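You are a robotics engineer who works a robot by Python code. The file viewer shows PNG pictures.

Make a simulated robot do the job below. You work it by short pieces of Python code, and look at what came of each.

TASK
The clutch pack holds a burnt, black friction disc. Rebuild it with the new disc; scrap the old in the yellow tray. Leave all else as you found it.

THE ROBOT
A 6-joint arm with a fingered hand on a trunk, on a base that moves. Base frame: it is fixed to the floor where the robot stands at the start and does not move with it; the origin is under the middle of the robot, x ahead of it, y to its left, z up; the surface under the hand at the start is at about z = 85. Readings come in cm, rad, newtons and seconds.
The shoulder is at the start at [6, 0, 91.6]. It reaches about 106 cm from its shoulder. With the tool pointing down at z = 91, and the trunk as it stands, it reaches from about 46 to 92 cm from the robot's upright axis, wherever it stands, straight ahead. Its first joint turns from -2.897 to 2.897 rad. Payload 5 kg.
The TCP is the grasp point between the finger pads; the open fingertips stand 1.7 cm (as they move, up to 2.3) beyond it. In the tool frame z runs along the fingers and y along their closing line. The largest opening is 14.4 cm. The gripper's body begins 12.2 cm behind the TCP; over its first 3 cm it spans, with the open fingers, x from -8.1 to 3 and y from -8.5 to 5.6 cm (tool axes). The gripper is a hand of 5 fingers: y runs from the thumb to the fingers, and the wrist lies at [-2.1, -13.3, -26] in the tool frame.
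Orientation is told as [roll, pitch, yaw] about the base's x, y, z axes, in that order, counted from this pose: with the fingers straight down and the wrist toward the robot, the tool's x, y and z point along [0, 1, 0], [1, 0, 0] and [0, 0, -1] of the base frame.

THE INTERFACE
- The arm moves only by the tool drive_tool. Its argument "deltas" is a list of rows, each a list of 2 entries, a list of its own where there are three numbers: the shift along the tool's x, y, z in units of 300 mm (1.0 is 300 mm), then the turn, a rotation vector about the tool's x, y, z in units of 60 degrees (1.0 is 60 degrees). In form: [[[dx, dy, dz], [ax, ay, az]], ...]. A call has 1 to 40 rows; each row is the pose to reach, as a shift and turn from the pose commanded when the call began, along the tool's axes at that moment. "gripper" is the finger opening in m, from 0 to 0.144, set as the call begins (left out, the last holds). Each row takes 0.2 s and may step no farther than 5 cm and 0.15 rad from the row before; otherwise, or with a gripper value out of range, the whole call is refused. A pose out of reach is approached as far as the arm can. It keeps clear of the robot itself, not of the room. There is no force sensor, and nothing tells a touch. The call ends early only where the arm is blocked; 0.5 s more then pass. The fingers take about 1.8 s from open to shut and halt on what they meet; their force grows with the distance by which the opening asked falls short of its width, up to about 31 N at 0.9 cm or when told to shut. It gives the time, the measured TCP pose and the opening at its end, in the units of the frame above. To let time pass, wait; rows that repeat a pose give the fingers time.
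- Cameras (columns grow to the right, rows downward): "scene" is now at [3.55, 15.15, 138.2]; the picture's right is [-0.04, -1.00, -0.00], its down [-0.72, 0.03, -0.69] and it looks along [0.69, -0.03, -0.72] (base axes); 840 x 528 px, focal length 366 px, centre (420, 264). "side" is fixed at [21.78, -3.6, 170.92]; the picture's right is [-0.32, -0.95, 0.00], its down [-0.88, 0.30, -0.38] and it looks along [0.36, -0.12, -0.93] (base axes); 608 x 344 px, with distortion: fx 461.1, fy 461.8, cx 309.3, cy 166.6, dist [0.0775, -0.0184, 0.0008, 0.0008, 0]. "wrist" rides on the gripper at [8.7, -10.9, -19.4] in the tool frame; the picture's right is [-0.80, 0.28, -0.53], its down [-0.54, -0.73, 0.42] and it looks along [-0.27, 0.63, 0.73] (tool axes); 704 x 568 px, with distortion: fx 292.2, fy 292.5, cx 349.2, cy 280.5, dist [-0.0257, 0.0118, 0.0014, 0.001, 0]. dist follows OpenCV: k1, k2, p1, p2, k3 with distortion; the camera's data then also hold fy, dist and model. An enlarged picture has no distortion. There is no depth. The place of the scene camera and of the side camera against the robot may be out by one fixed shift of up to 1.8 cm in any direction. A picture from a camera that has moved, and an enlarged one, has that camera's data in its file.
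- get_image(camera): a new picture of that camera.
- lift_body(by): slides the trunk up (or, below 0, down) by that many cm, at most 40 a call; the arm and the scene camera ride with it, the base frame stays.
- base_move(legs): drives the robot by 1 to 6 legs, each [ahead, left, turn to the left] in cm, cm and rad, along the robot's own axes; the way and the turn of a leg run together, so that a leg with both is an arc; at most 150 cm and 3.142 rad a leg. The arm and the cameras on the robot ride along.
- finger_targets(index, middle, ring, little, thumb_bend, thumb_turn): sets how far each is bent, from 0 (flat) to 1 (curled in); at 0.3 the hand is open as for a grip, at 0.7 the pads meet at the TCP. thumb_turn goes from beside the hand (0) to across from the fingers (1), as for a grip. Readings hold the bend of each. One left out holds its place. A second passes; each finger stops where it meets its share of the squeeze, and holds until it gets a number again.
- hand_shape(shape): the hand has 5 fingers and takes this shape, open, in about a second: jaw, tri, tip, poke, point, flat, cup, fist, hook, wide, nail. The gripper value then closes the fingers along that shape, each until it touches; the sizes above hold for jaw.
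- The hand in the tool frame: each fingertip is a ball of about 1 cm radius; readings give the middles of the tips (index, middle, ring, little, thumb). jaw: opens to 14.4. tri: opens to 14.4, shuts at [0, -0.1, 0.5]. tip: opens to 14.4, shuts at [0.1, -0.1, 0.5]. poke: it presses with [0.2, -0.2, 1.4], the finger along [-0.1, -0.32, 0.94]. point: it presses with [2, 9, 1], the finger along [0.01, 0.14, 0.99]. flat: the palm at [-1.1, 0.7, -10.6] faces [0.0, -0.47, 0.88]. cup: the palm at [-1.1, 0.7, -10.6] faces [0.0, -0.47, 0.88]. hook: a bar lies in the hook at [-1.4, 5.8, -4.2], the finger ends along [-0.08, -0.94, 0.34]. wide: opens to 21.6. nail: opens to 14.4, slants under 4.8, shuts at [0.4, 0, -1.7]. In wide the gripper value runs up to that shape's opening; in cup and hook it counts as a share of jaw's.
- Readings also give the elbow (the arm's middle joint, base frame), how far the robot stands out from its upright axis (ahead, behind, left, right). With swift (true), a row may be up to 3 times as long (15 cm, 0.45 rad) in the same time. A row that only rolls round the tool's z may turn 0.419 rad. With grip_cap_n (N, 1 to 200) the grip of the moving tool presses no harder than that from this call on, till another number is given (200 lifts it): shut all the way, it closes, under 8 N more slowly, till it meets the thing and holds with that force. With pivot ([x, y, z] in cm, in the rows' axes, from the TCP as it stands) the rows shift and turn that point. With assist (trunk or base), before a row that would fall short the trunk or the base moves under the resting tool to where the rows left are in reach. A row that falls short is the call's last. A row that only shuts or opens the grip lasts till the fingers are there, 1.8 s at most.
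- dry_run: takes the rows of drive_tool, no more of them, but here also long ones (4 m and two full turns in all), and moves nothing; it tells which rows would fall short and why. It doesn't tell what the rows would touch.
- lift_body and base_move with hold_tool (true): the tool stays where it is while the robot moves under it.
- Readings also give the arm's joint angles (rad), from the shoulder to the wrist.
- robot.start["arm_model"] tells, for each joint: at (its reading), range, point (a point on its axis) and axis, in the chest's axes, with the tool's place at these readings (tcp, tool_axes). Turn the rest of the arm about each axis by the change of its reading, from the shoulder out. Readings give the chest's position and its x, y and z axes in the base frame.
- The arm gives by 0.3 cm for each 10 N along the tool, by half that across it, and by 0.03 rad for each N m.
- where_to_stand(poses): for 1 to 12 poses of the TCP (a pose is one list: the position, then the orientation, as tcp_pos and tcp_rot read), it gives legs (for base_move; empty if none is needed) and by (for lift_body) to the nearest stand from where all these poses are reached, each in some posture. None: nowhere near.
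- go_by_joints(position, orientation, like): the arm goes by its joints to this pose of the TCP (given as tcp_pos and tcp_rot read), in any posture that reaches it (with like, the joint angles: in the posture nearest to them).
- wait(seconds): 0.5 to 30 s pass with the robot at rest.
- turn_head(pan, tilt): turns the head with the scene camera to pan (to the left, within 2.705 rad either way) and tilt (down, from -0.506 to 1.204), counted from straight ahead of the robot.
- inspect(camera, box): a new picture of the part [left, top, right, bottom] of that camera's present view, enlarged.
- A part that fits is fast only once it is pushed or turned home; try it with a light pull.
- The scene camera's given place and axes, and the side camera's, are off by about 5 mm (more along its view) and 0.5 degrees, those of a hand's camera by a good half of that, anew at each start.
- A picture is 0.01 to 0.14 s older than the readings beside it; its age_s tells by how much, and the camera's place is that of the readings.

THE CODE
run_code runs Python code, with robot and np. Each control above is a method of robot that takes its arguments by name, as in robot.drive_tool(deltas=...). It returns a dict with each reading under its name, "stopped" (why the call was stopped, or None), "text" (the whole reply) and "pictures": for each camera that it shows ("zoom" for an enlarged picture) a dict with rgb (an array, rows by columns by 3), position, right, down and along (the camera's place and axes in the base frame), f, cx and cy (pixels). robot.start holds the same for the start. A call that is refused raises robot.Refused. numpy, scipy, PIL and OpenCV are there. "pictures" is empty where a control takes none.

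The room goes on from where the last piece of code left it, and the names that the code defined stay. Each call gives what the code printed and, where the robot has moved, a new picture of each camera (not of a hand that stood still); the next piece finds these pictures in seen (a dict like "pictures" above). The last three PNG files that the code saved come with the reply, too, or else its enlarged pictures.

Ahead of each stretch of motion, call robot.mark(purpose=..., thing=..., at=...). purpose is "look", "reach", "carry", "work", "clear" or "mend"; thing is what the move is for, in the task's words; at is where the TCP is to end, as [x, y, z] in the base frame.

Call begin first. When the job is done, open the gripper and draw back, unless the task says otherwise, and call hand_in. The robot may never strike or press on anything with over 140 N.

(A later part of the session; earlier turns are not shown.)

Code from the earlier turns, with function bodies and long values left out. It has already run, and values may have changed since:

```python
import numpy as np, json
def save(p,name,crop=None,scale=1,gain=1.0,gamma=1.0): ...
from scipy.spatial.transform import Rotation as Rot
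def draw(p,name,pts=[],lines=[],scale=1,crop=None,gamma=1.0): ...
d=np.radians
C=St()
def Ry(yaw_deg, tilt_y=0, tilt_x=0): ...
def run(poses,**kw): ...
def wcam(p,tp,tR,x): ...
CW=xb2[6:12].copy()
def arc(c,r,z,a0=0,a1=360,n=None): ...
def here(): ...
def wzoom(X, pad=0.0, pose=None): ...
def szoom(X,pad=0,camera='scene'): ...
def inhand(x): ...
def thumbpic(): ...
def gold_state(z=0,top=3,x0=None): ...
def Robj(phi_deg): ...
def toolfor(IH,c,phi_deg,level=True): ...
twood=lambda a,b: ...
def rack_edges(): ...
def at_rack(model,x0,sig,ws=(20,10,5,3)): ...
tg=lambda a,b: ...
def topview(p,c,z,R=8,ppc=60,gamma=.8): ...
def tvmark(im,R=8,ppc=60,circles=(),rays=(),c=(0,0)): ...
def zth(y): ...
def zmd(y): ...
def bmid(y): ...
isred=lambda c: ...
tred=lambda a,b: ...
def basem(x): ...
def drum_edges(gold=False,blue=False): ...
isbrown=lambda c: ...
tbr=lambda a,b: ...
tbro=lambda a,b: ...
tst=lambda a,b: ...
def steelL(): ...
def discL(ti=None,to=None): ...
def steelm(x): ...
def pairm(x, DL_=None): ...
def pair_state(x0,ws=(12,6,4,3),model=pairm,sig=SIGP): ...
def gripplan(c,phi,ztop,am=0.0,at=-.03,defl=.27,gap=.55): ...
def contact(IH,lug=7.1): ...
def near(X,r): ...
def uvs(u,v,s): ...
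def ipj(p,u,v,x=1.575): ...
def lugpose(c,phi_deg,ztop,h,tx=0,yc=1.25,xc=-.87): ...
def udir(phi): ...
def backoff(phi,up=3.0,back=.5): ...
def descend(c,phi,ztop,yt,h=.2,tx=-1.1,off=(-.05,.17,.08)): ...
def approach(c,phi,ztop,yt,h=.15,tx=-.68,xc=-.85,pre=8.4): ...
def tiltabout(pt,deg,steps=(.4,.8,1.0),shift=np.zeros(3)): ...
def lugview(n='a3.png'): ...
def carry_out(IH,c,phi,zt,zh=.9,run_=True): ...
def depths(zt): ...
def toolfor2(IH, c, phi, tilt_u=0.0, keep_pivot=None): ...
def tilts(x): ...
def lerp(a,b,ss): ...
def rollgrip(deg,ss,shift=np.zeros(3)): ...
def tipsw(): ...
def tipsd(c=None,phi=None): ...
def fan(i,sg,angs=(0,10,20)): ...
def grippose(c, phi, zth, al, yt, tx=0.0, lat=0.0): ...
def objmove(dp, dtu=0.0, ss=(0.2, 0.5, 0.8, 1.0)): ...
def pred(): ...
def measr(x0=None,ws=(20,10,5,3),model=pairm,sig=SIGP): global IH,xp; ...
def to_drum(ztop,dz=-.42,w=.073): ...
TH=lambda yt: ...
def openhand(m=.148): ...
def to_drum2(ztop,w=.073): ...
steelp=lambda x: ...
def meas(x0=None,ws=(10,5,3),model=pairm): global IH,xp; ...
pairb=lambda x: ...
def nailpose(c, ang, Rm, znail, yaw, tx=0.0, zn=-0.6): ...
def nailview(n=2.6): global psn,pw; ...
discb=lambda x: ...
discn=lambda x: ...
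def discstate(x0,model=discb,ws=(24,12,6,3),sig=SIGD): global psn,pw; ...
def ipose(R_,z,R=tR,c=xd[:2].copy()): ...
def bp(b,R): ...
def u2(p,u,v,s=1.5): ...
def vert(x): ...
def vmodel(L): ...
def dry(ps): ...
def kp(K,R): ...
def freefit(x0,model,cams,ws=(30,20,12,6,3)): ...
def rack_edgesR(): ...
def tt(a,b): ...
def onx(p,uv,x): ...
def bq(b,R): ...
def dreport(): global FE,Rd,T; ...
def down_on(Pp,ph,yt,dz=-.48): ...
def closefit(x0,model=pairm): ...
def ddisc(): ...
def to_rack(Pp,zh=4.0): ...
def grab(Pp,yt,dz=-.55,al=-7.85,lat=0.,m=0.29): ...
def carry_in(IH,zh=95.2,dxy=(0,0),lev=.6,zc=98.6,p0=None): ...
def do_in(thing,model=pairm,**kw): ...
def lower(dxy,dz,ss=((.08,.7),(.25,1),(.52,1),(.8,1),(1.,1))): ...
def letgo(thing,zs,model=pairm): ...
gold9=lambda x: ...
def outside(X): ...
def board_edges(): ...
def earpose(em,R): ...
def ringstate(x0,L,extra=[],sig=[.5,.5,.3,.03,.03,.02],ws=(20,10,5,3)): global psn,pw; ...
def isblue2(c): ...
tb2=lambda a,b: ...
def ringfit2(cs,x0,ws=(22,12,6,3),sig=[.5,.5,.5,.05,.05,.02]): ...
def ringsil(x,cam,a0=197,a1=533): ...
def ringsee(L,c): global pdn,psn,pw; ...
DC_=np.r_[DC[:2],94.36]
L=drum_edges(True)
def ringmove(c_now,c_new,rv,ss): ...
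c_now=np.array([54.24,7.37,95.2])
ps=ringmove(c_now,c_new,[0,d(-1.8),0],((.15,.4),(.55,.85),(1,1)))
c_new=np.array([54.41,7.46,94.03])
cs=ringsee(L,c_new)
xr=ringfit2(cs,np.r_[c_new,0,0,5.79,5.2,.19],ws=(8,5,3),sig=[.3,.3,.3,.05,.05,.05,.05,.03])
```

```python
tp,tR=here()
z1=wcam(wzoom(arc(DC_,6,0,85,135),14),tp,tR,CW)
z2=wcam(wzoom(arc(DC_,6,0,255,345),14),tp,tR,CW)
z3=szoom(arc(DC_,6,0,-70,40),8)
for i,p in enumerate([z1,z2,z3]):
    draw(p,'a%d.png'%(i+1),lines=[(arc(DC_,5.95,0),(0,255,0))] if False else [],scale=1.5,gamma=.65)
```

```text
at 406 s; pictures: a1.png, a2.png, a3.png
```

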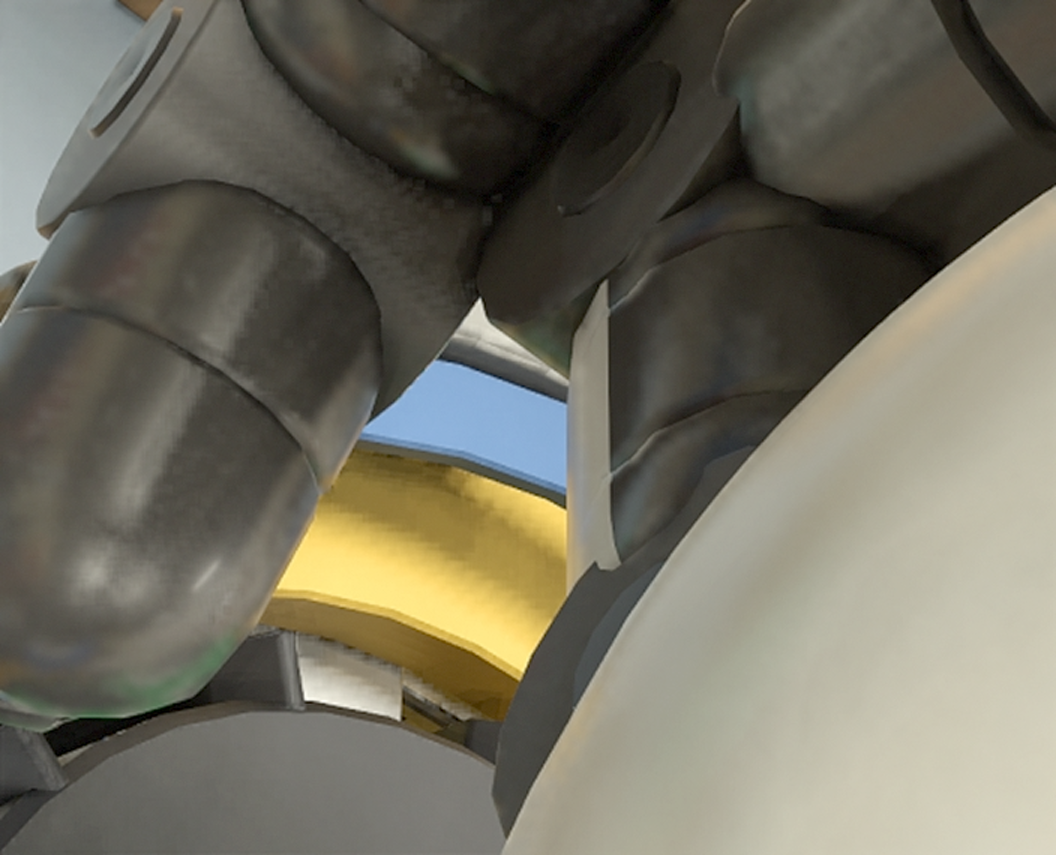

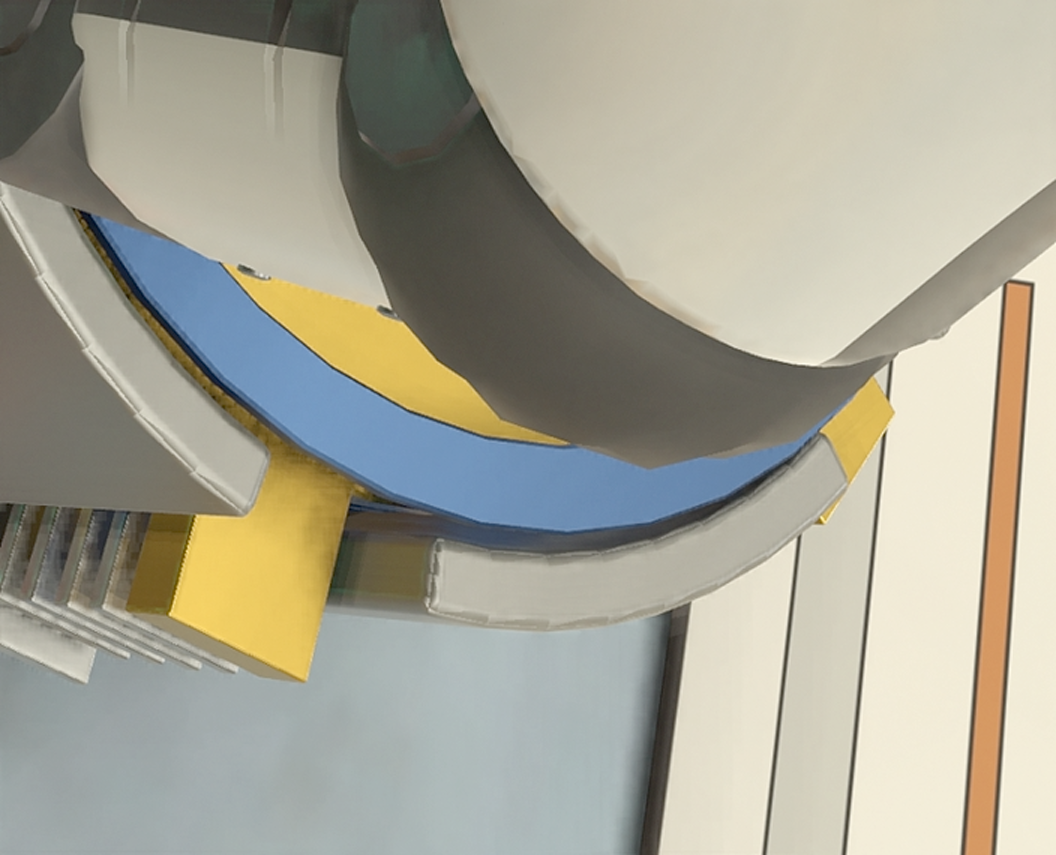

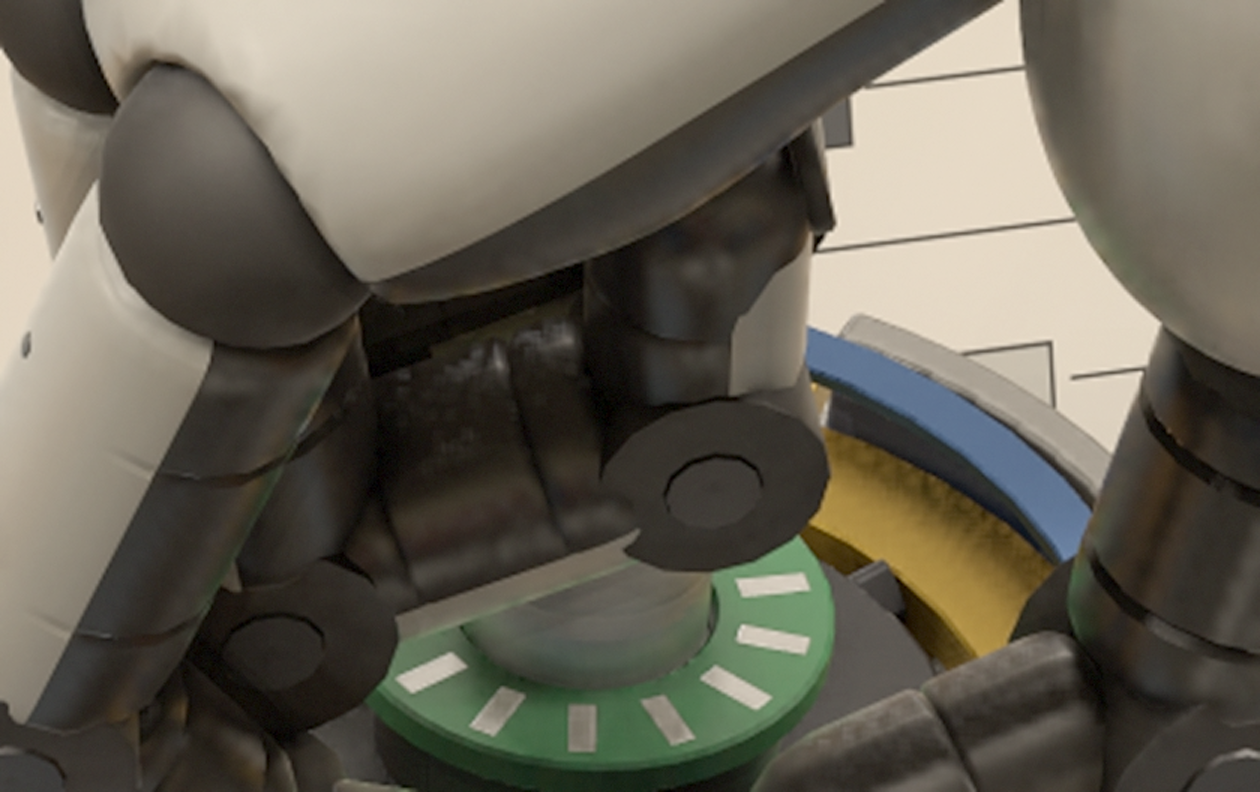

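```python
z1=wcam(wzoom(arc(DC_,5.8,0,160,230),12),tp,tR,CW)
z2=szoom(arc(DC_,5.8,0,130,250),5,'side')
for i,p in enumerate([z1,z2]):
    save(p,'a%d.png'%(i+1),scale=1.5,gamma=.6)
z1=wcam(z1,tp,tR,CW)
draw(z1,'a3.png',lines=[(X,(255,0,0)) for _,X,_ in ringsil(xr,z1)]+[(arc(DC_,5.95,0),(0,255,0))],scale=1.5,gamma=.6)
```

```text
at 406 s; pictures: a1.png, a2.png, a3.png
```

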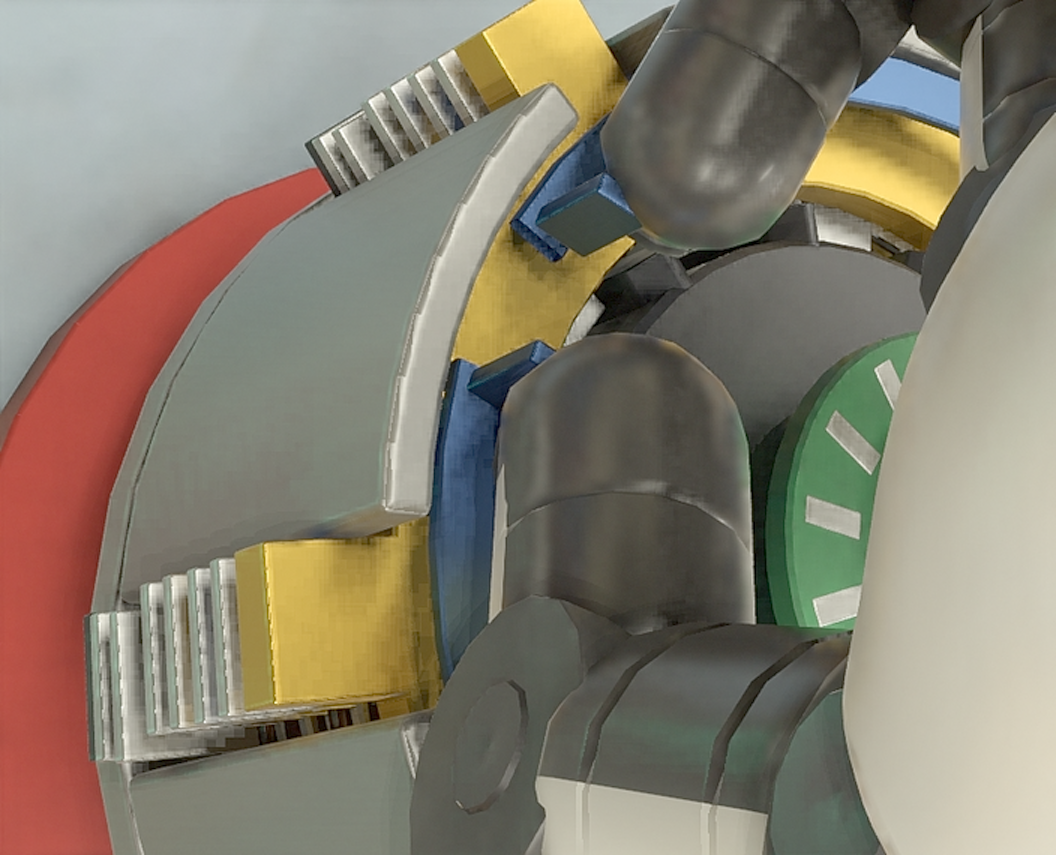

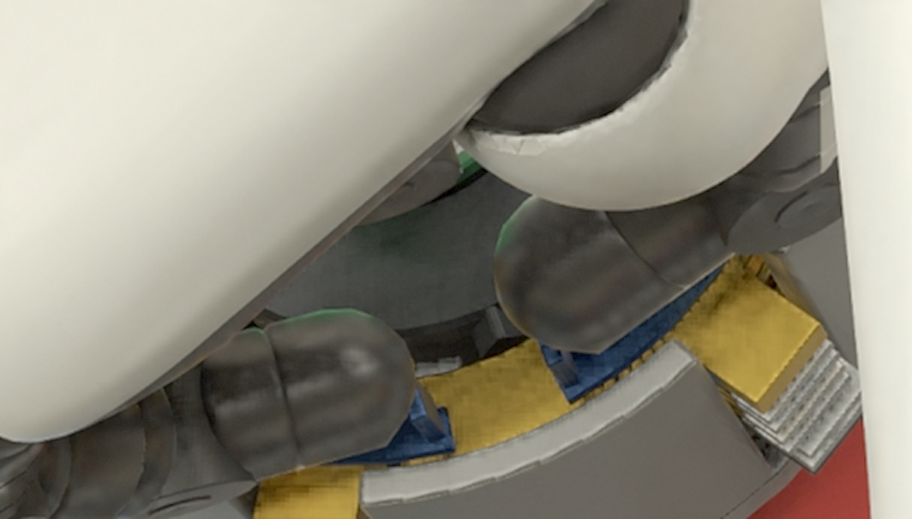

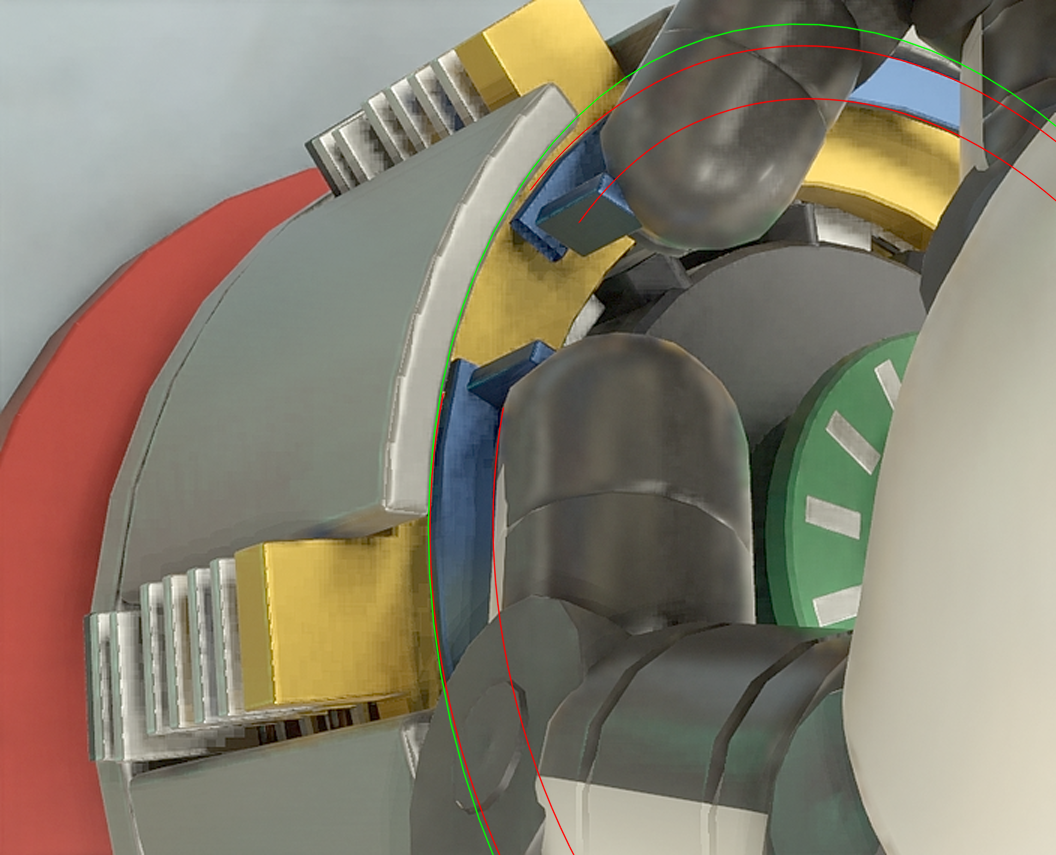

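```python
c_now=np.array([54.50,7.50,94.19]);c_new=np.array([54.35,7.47,93.87])
ps=[]
for sx,sz in ((.6,0),(1,0),(1,.4),(1,1)):
    Q=Rot.from_rotvec(np.array([0,d(1.2),0])*sz).as_matrix();dd=c_new-c_now
    ps.append((c_now+Q@(C.p+C.off-c_now)+np.r_[dd[:2]*sx,dd[2]*sz]-C.off,Q@C.R))
robot.mark(purpose='carry',thing='snap ring',at=[float(v) for v in ps[-1][0]])
run(ps)
cs=ringsee(L,c_new)
xr=ringfit2(cs,np.r_[c_new,0,0,5.79,5.2,.19],ws=(8,5,3),sig=[.3,.3,.3,.05,.05,.05,.05,.03]);print(xr)
for i,(v,p) in enumerate(cs.items()):
    save(p,'a%d.png'%(i+1),gamma=.65,scale=1.5)
```

```text
t 407.3 stopped None cmd [50.075  7.01  93.911] read [49.91, 7.19, 93.96] dpos [-0.165  0.18   0.049] drot(mrad) [-1.28   5.799 -1.289] w 1.21
  tips [[0.41, 1.58, -1.59], [-1.18, -0.33, -8.21], [-3.63, -0.72, -9.31], [-5.29, -0.74, -10.07], [0.23, -1.91, -1.77]] bend [0.73, 1.0, 1.0, 1.0, 0.51, 1.0] q [0.117, 0.065, 0.0, 1.752, 0.063, 1.782, -2.48] chest [0.16, 0.06, 91.6]
n 192 med 0.37 inl 0.92
tool corr [ 0.045 -0.048 -0.012] [2.986 2.715 7.388] off [ 0.079  0.071 -0.065] offR [4.69  7.529 4.111]
n 100 med 1.06 inl 0.73
shift [1.703 0.213]
n 44 med 0.14 inl 0.93
shift [-1.367  0.239]
n 187 med 0.38 inl 0.91
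ring [54.347  7.41  93.883] [-0.634  0.508] 5.744814566631931 in tool [-4.2   -0.187  0.104]
[54.347  7.41  93.883 -0.011  0.009  5.745  5.177  0.048]
at 407 s; pictures: scene, wrist, side, a1.png, a2.png, a3.png
```

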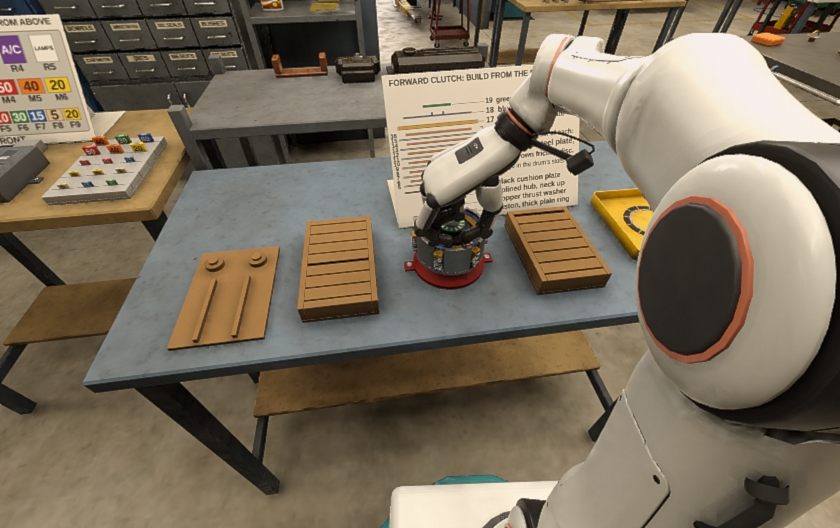

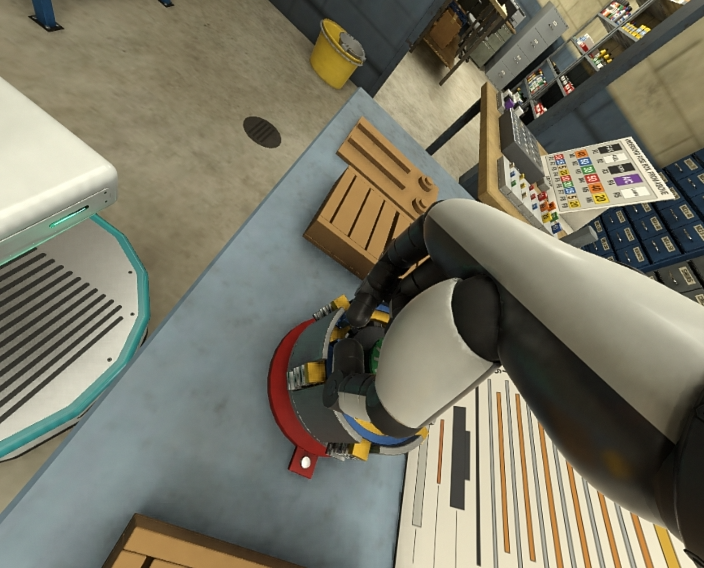

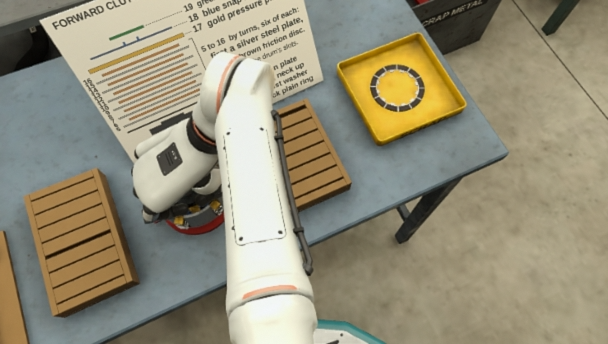

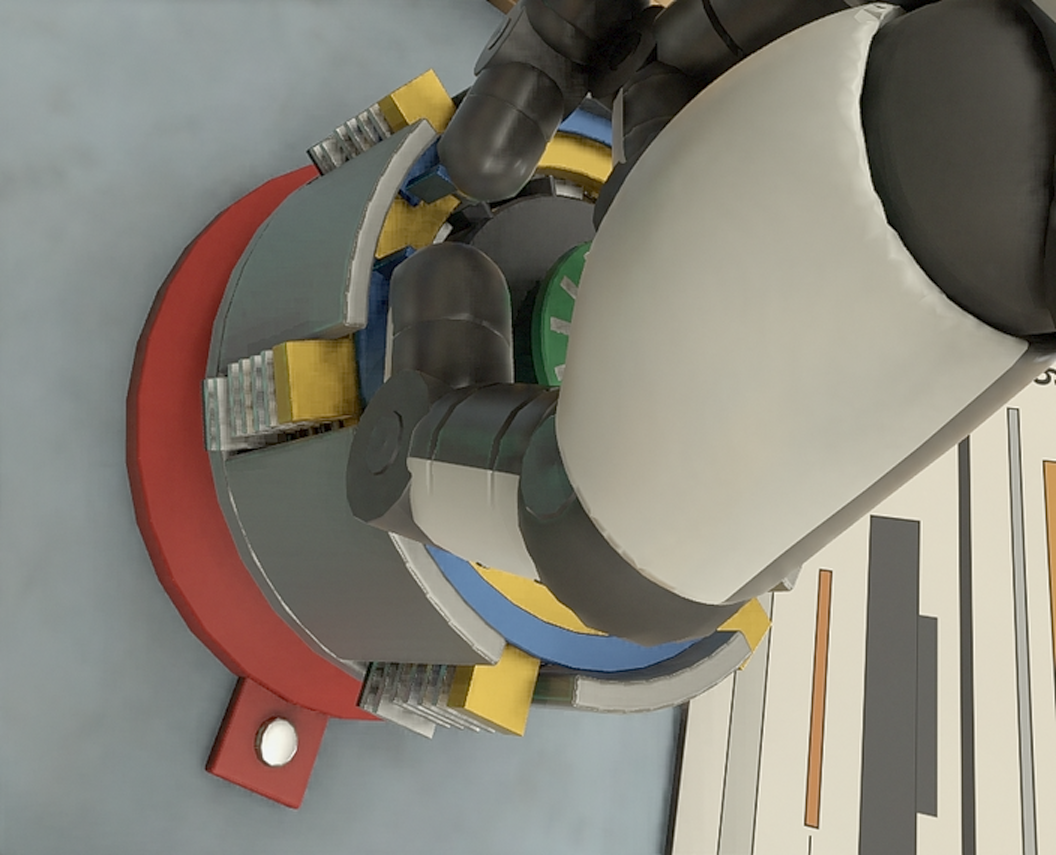

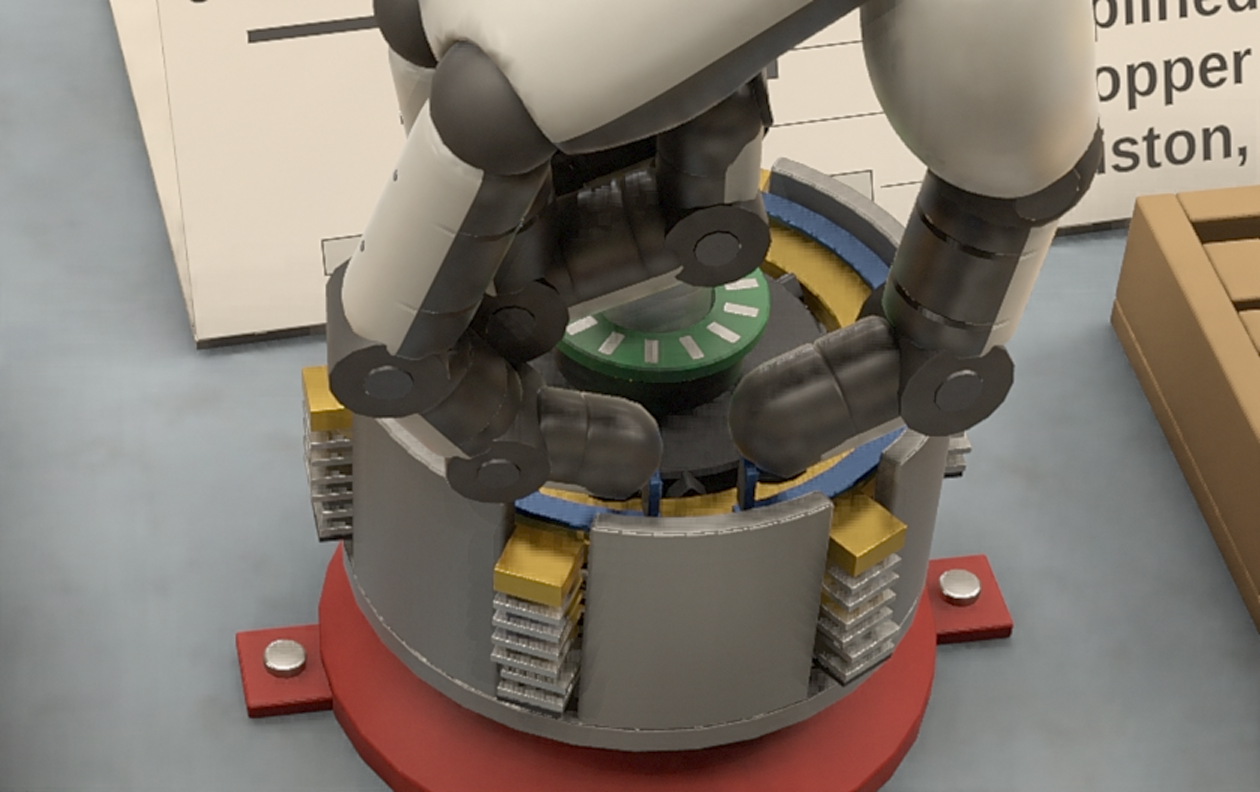

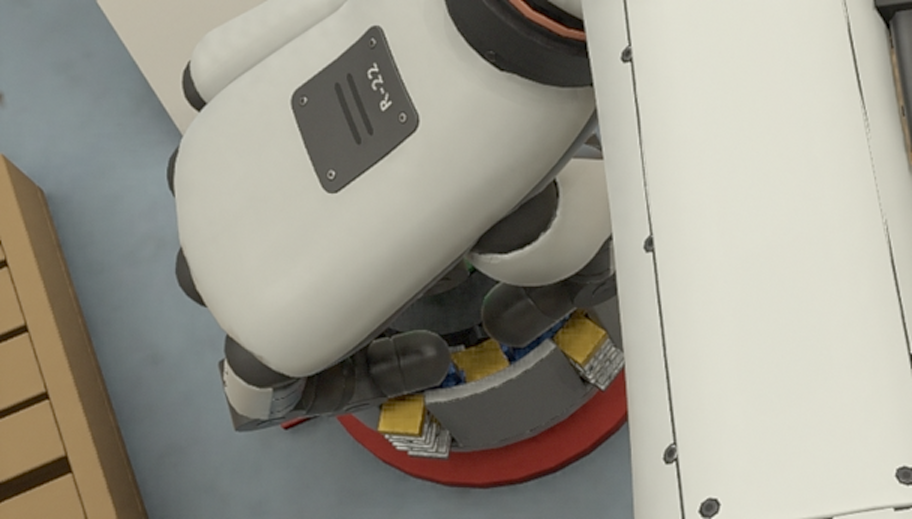

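```python
robot.mark(purpose='work',thing='snap ring',at=[float(v) for v in C.p+[.04,.02,-.52]])
lower([.04,.02],.52,ss=((.25,1),(.65,1),(1,1)))
c_new=np.array([54.39,7.44,93.42])
cs=ringsee(L,c_new)
xr=ringfit2(cs,np.r_[c_new,0,0,5.78,5.2,.19],ws=(8,5,3),sig=[.3,.3,.3,.05,.05,.03,.03,.003]);print(xr)
for i,(v,p) in enumerate(cs.items()):
    save(p,'a%d.png'%(i+1),gamma=.65,scale=1.5)
```

```text
t 408.1 stopped None cmd [50.115  7.03  93.391] read [50.01, 7.2, 93.8] dpos [-0.105  0.17   0.409] drot(mrad) [ 2.057  3.17  -4.223] w 1.21
  tips [[0.41, 1.58, -1.59], [-1.18, -0.33, -8.21], [-3.63, -0.72, -9.31], [-5.29, -0.74, -10.07], [0.23, -1.91, -1.77]] bend [0.73, 1.0, 1.0, 1.0, 0.51, 1.0] q [0.117, 0.066, 0.0, 1.759, 0.07, 1.772, -2.478] chest [0.13, 0.04, 91.62]
n 214 med 0.49 inl 0.91
tool corr [-0.05  -0.017  0.373] [9.709 1.089 7.696] off [0.029 0.054 0.308] offR [14.759  3.313  1.487]
n 78 med 0.76 inl 0.67
shift [0.265 1.511]
n 49 med 0.18 inl 0.96
shift [-1.307  0.283]
n 130 med 0.36 inl 0.84
ring [54.957  7.781 93.259] [ 3.548 -0.694] 5.881738756605004 in tool [-4.841  0.119  0.626]
[54.957  7.781 93.259  0.062 -0.012  5.882  5.298  0.19 ]
at 408 s; pictures: scene, wrist, side, a1.png, a2.png, a3.png
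```

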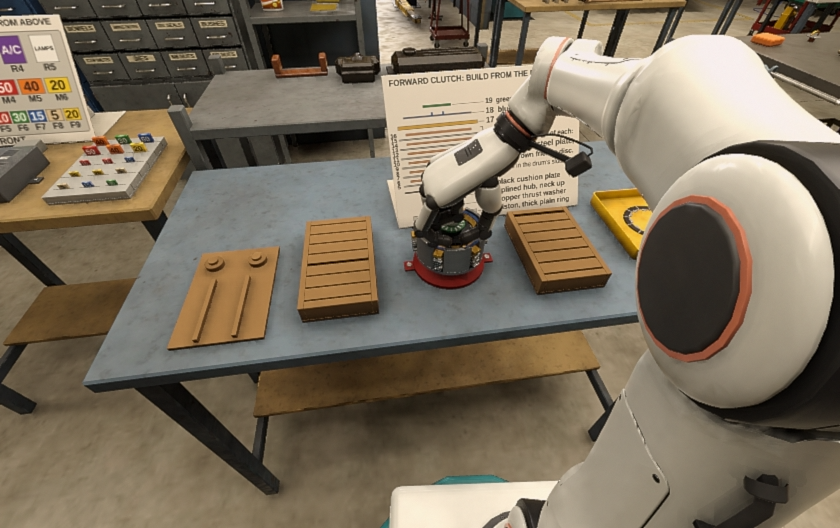

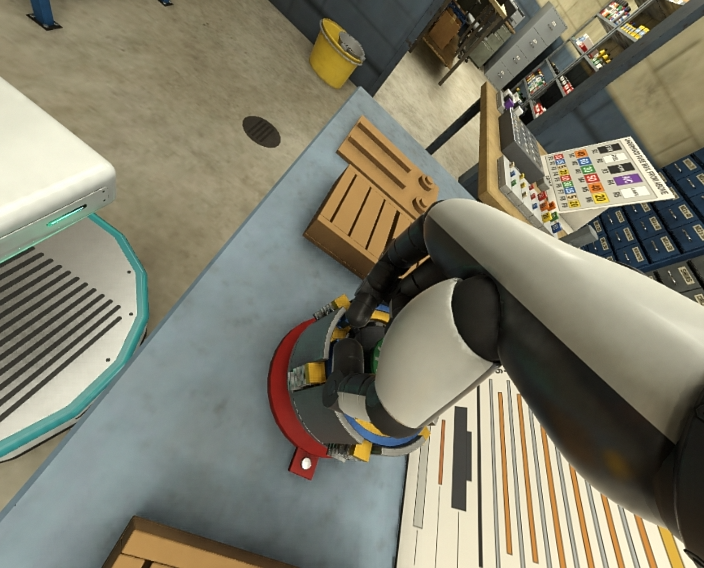

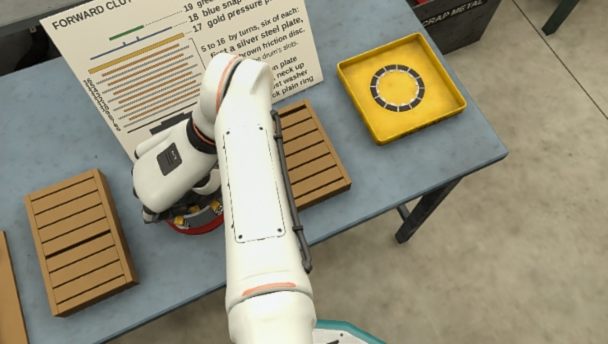

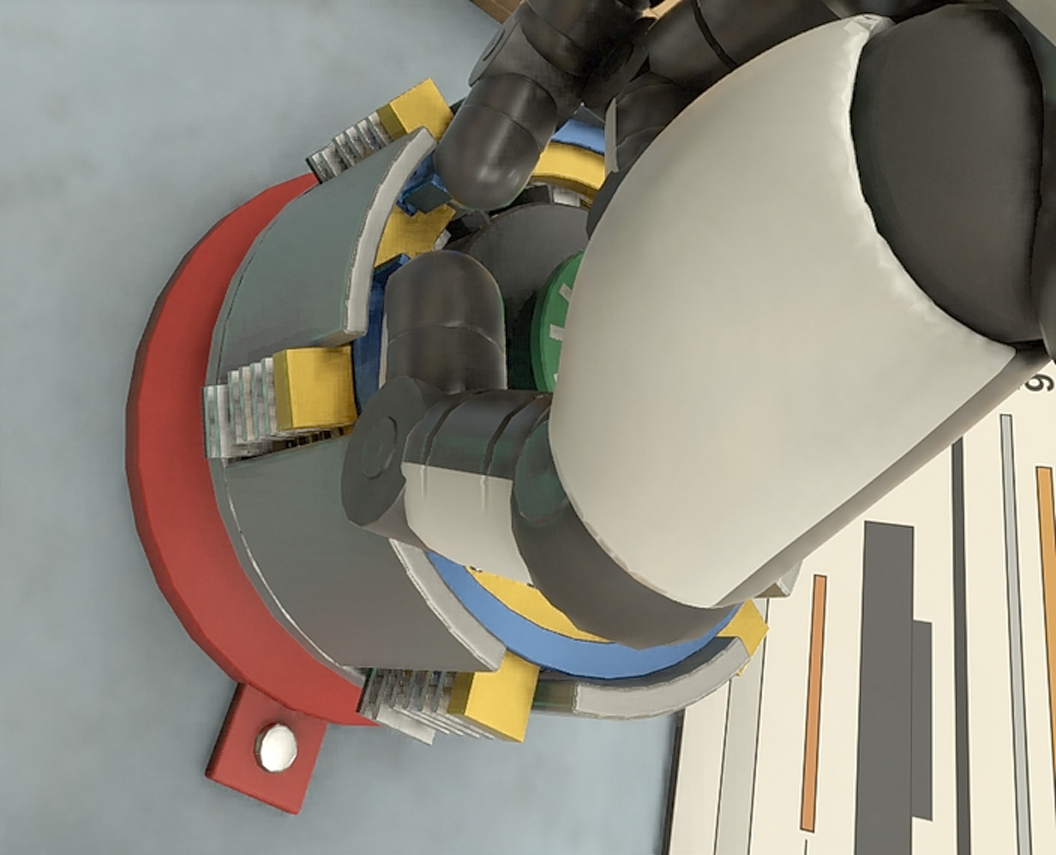

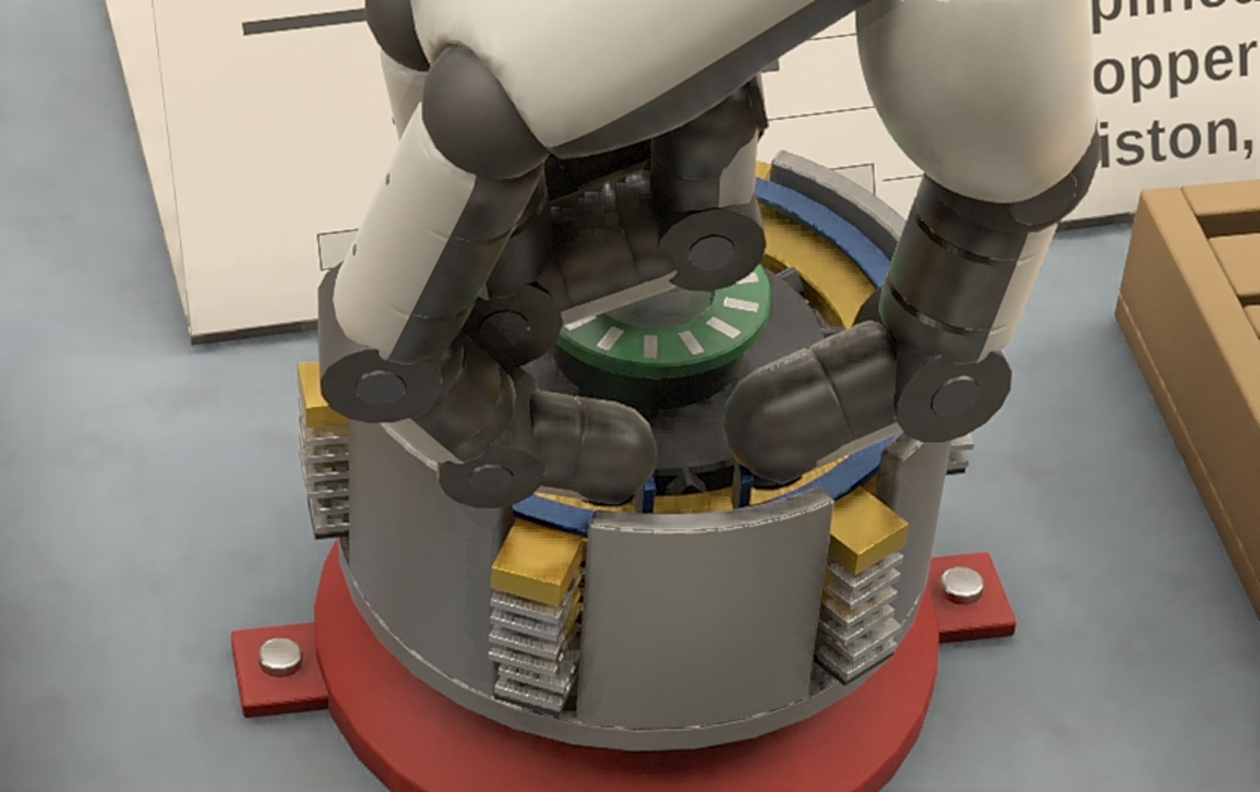

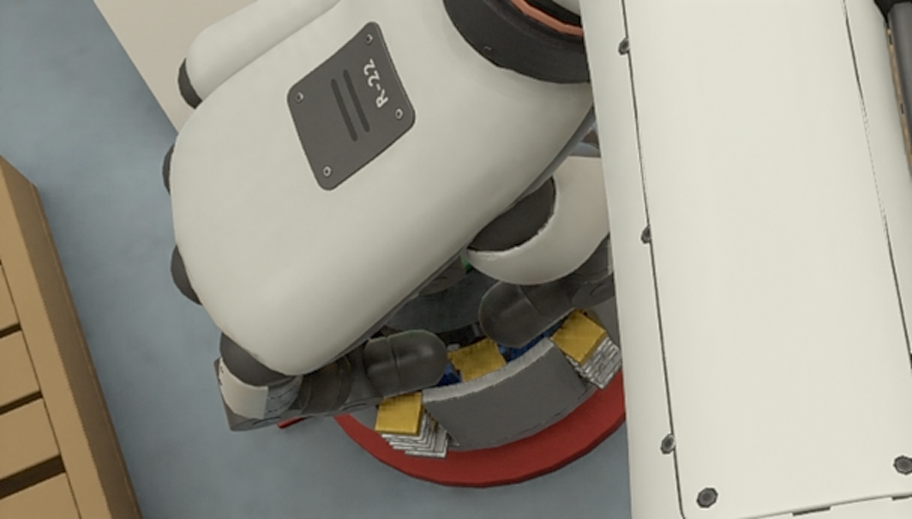

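```python
Rt=Ry(96.6);rv=Rot.from_matrix(Rt@C.R.T).as_rotvec();print(np.degrees(rv))
rv[2]=0;rv[0]*=.4;rv[1]+=d(.3)
piv=np.array([49.2,6.87,93.42])
ps=[]
for t in (.3,.7,1):
    Q=Rot.from_rotvec(rv*t).as_matrix();ps.append((piv+Q@(C.p-piv)+[0,0,.08*t],Q@C.R))
robot.mark(purpose='work',thing='snap ring',at=[float(v) for v in ps[-1][0]])
run(ps)
cs=ringsee(L,c_new)
xr=ringfit2(cs,np.r_[c_new,0,0,5.78,5.2,.19],ws=(8,5,3),sig=[.05,.05,.3,.05,.05,.02,.02,.003]);print(xr)
for i,(v,p) in enumerate(cs.items()):
    save(p,'a%d.png'%(i+1),gamma=.65,scale=1.5)
```

```text
[ 0.895  2.407 -0.205]
t 409.0 stopped None cmd [50.113  7.031 93.429] read [50.01, 7.17, 93.77] dpos [-0.103  0.139  0.341] drot(mrad) [-1.233 -1.426 -4.825] w 1.23
  tips [[0.41, 1.58, -1.59], [-1.18, -0.33, -8.21], [-3.63, -0.72, -9.31], [-5.29, -0.74, -10.07], [0.23, -1.91, -1.77]] bend [0.73, 1.0, 1.0, 1.0, 0.51, 1.0] q [0.119, 0.098, 0.0, 1.726, 0.045, 1.82, -2.477] chest [0.14, 0.06, 91.61]
n 212 med 0.47 inl 0.94
tool corr [-0.014 -0.011 -0.089] [11.478  1.028  7.42 ] off [0.015 0.042 0.218] offR [13.251 -1.344  0.577]
n 82 med 0.84 inl 0.71
shift [ 2.163 -0.458]
n 46 med 0.13 inl 0.93
shift [-1.239  0.232]
n 126 med 0.5 inl 0.76
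ring [54.393  7.441 93.642] [-1.07  2.03] 5.8205045856621185 in tool [-4.278 -0.144 -0.01 ]
[54.393  7.441 93.642 -0.019  0.035  5.821  5.214 -0.032]
at 409 s; pictures: scene, wrist, side, a1.png, a2.png, a3.png
```

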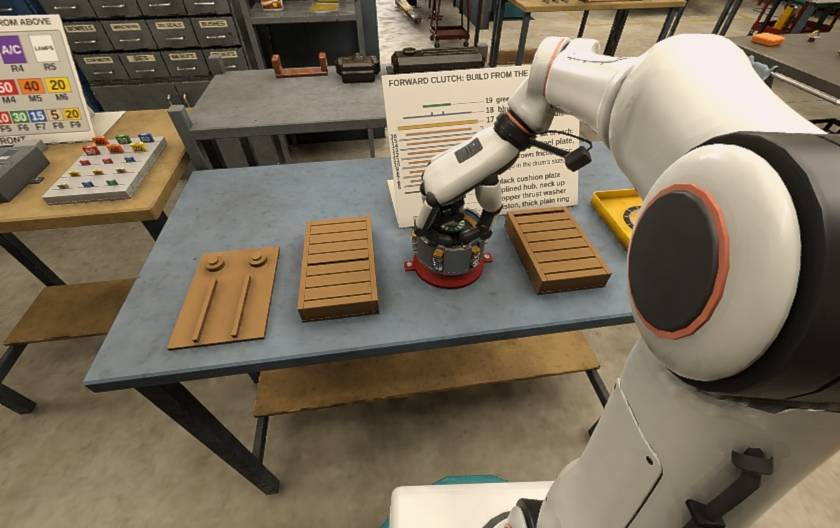

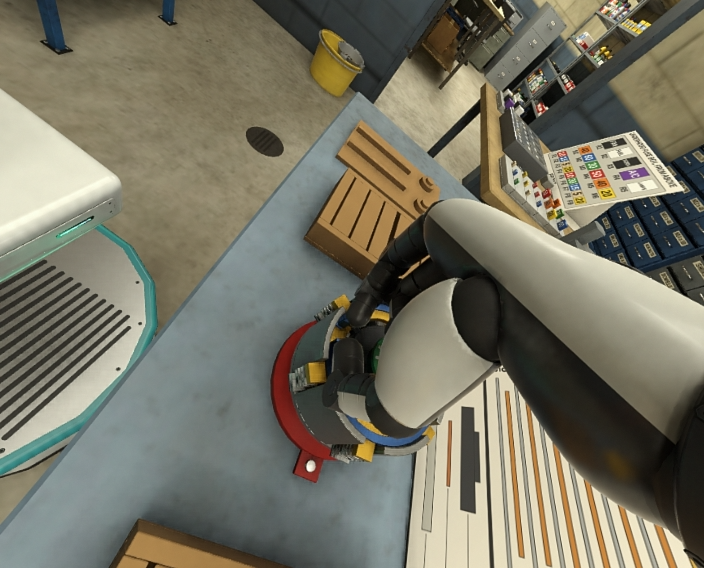

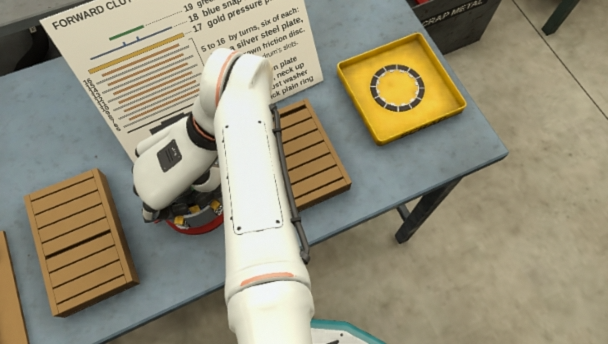

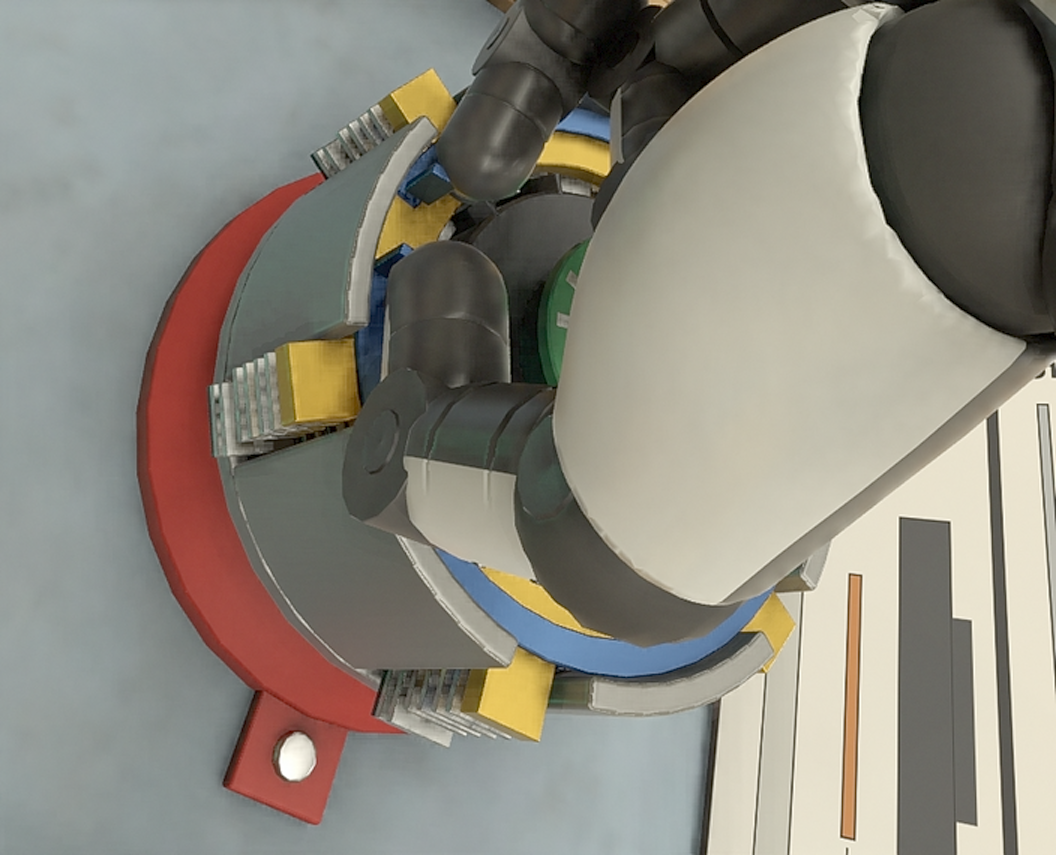

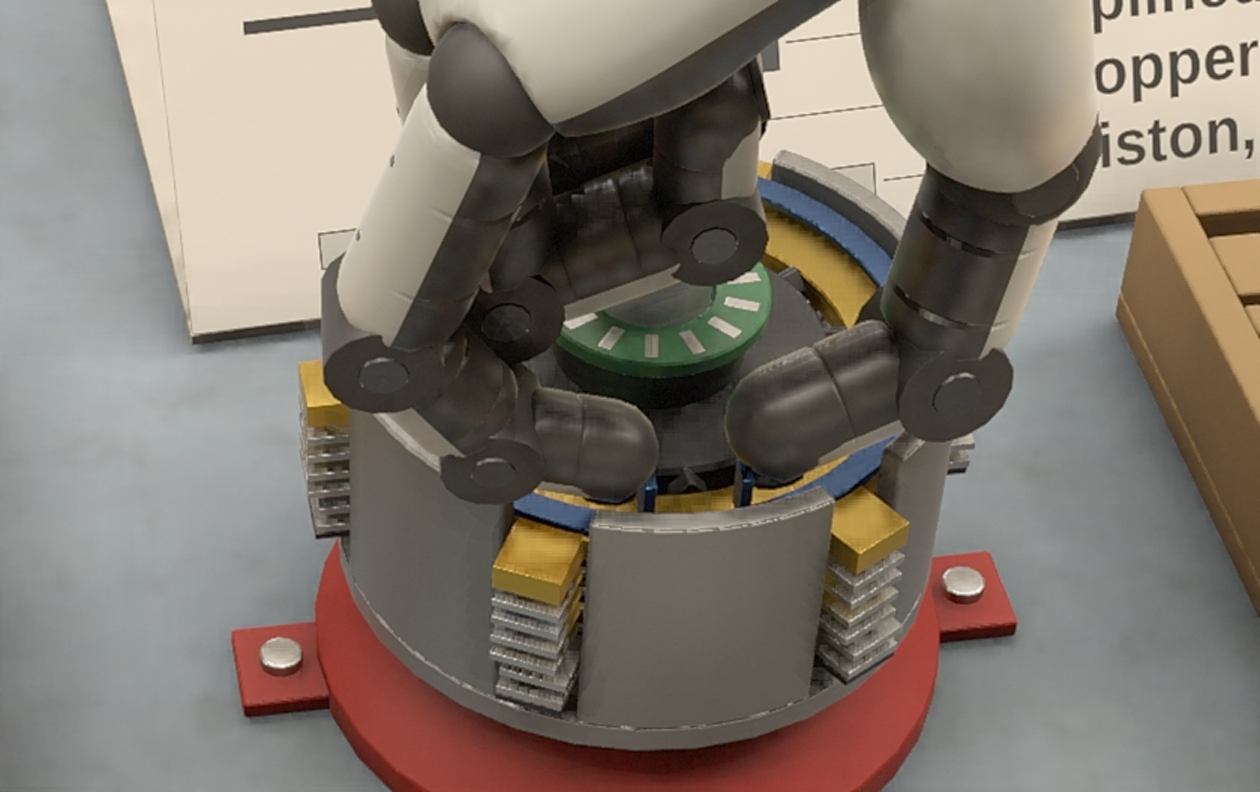

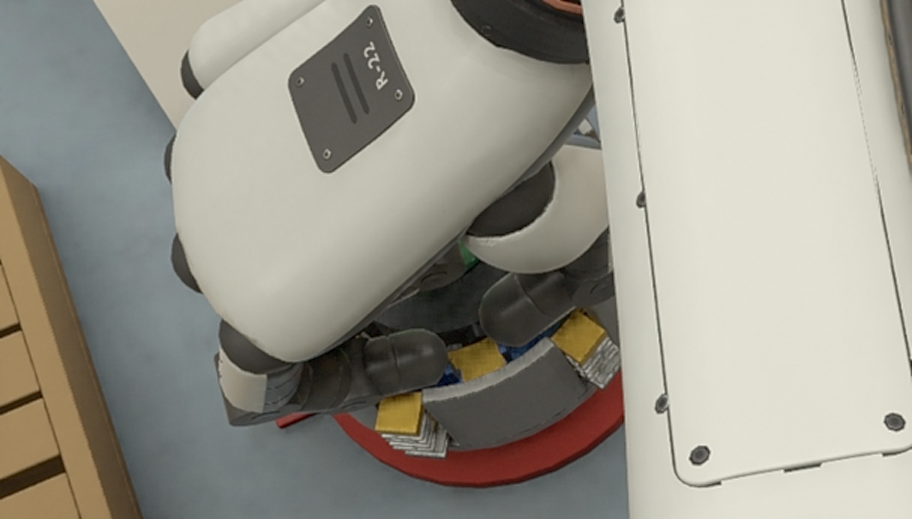

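```python
Lb=drum_edges(True,True)
print([n for n,_,_ in Lb])
for i,(v,p) in enumerate(cs.items()):
    if v!='d': draw(p,'a%d.png'%(i+1),lines=[(arc([54.42,7.47,93.42],5.8,.2,197,533),(255,0,0)),(arc([54.42,7.47,93.42],5.2,.2,197,533),(255,0,0))],gamma=.65,scale=1.5)
for k,(p_,R_,r_) in enumerate(C.log):
    if r_.get('shape')=='nail' and abs(p_[0]-49.9)<.5 and abs(p_[1]-6.9)<.6: print(k,r_['t'],p_,np.array(r_['tcp_pos'])-p_,r_['width'],r_['fingertips'][0],r_['fingertips'][4])
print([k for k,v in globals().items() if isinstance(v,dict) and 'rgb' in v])
```

```text
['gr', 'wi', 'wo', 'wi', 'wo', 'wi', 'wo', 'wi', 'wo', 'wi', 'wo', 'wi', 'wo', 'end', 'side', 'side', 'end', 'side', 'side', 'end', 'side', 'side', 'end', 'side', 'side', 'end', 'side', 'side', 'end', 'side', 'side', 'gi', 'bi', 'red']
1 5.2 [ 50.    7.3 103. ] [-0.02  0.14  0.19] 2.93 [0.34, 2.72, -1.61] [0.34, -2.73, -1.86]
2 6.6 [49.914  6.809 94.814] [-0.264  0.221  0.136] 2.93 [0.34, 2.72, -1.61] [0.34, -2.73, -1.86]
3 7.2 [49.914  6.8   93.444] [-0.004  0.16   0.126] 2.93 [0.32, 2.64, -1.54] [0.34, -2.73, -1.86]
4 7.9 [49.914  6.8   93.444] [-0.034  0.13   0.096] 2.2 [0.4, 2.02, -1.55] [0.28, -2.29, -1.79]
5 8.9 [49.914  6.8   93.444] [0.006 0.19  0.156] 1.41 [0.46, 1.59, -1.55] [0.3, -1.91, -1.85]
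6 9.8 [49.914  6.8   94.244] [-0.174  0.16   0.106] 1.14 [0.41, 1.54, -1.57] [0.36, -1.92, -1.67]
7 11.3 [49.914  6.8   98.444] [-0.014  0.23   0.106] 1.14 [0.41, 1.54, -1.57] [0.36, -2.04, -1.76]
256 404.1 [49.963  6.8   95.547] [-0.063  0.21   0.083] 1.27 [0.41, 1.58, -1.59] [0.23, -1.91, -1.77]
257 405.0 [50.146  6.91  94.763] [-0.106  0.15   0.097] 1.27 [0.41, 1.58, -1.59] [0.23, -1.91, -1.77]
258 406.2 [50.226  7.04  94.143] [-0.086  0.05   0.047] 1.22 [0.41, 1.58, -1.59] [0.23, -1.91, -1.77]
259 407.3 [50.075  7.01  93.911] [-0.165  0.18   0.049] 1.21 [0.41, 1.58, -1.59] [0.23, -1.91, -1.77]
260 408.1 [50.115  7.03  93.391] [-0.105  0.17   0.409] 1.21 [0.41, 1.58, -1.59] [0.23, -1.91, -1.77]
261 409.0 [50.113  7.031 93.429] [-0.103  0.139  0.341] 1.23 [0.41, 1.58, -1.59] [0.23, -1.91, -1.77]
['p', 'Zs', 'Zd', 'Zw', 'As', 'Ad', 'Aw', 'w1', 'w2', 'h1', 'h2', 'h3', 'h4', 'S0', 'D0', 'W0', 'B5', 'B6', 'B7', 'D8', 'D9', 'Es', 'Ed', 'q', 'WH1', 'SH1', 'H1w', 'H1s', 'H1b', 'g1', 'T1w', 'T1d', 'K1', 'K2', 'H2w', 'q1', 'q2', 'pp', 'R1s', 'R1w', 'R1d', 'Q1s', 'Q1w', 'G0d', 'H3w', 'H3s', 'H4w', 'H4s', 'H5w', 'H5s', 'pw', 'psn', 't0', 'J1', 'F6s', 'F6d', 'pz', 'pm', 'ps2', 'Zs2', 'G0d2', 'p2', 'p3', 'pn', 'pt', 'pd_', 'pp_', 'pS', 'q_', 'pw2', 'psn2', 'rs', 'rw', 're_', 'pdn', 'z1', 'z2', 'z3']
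at 409 s; pictures: a1.png, a2.png
```

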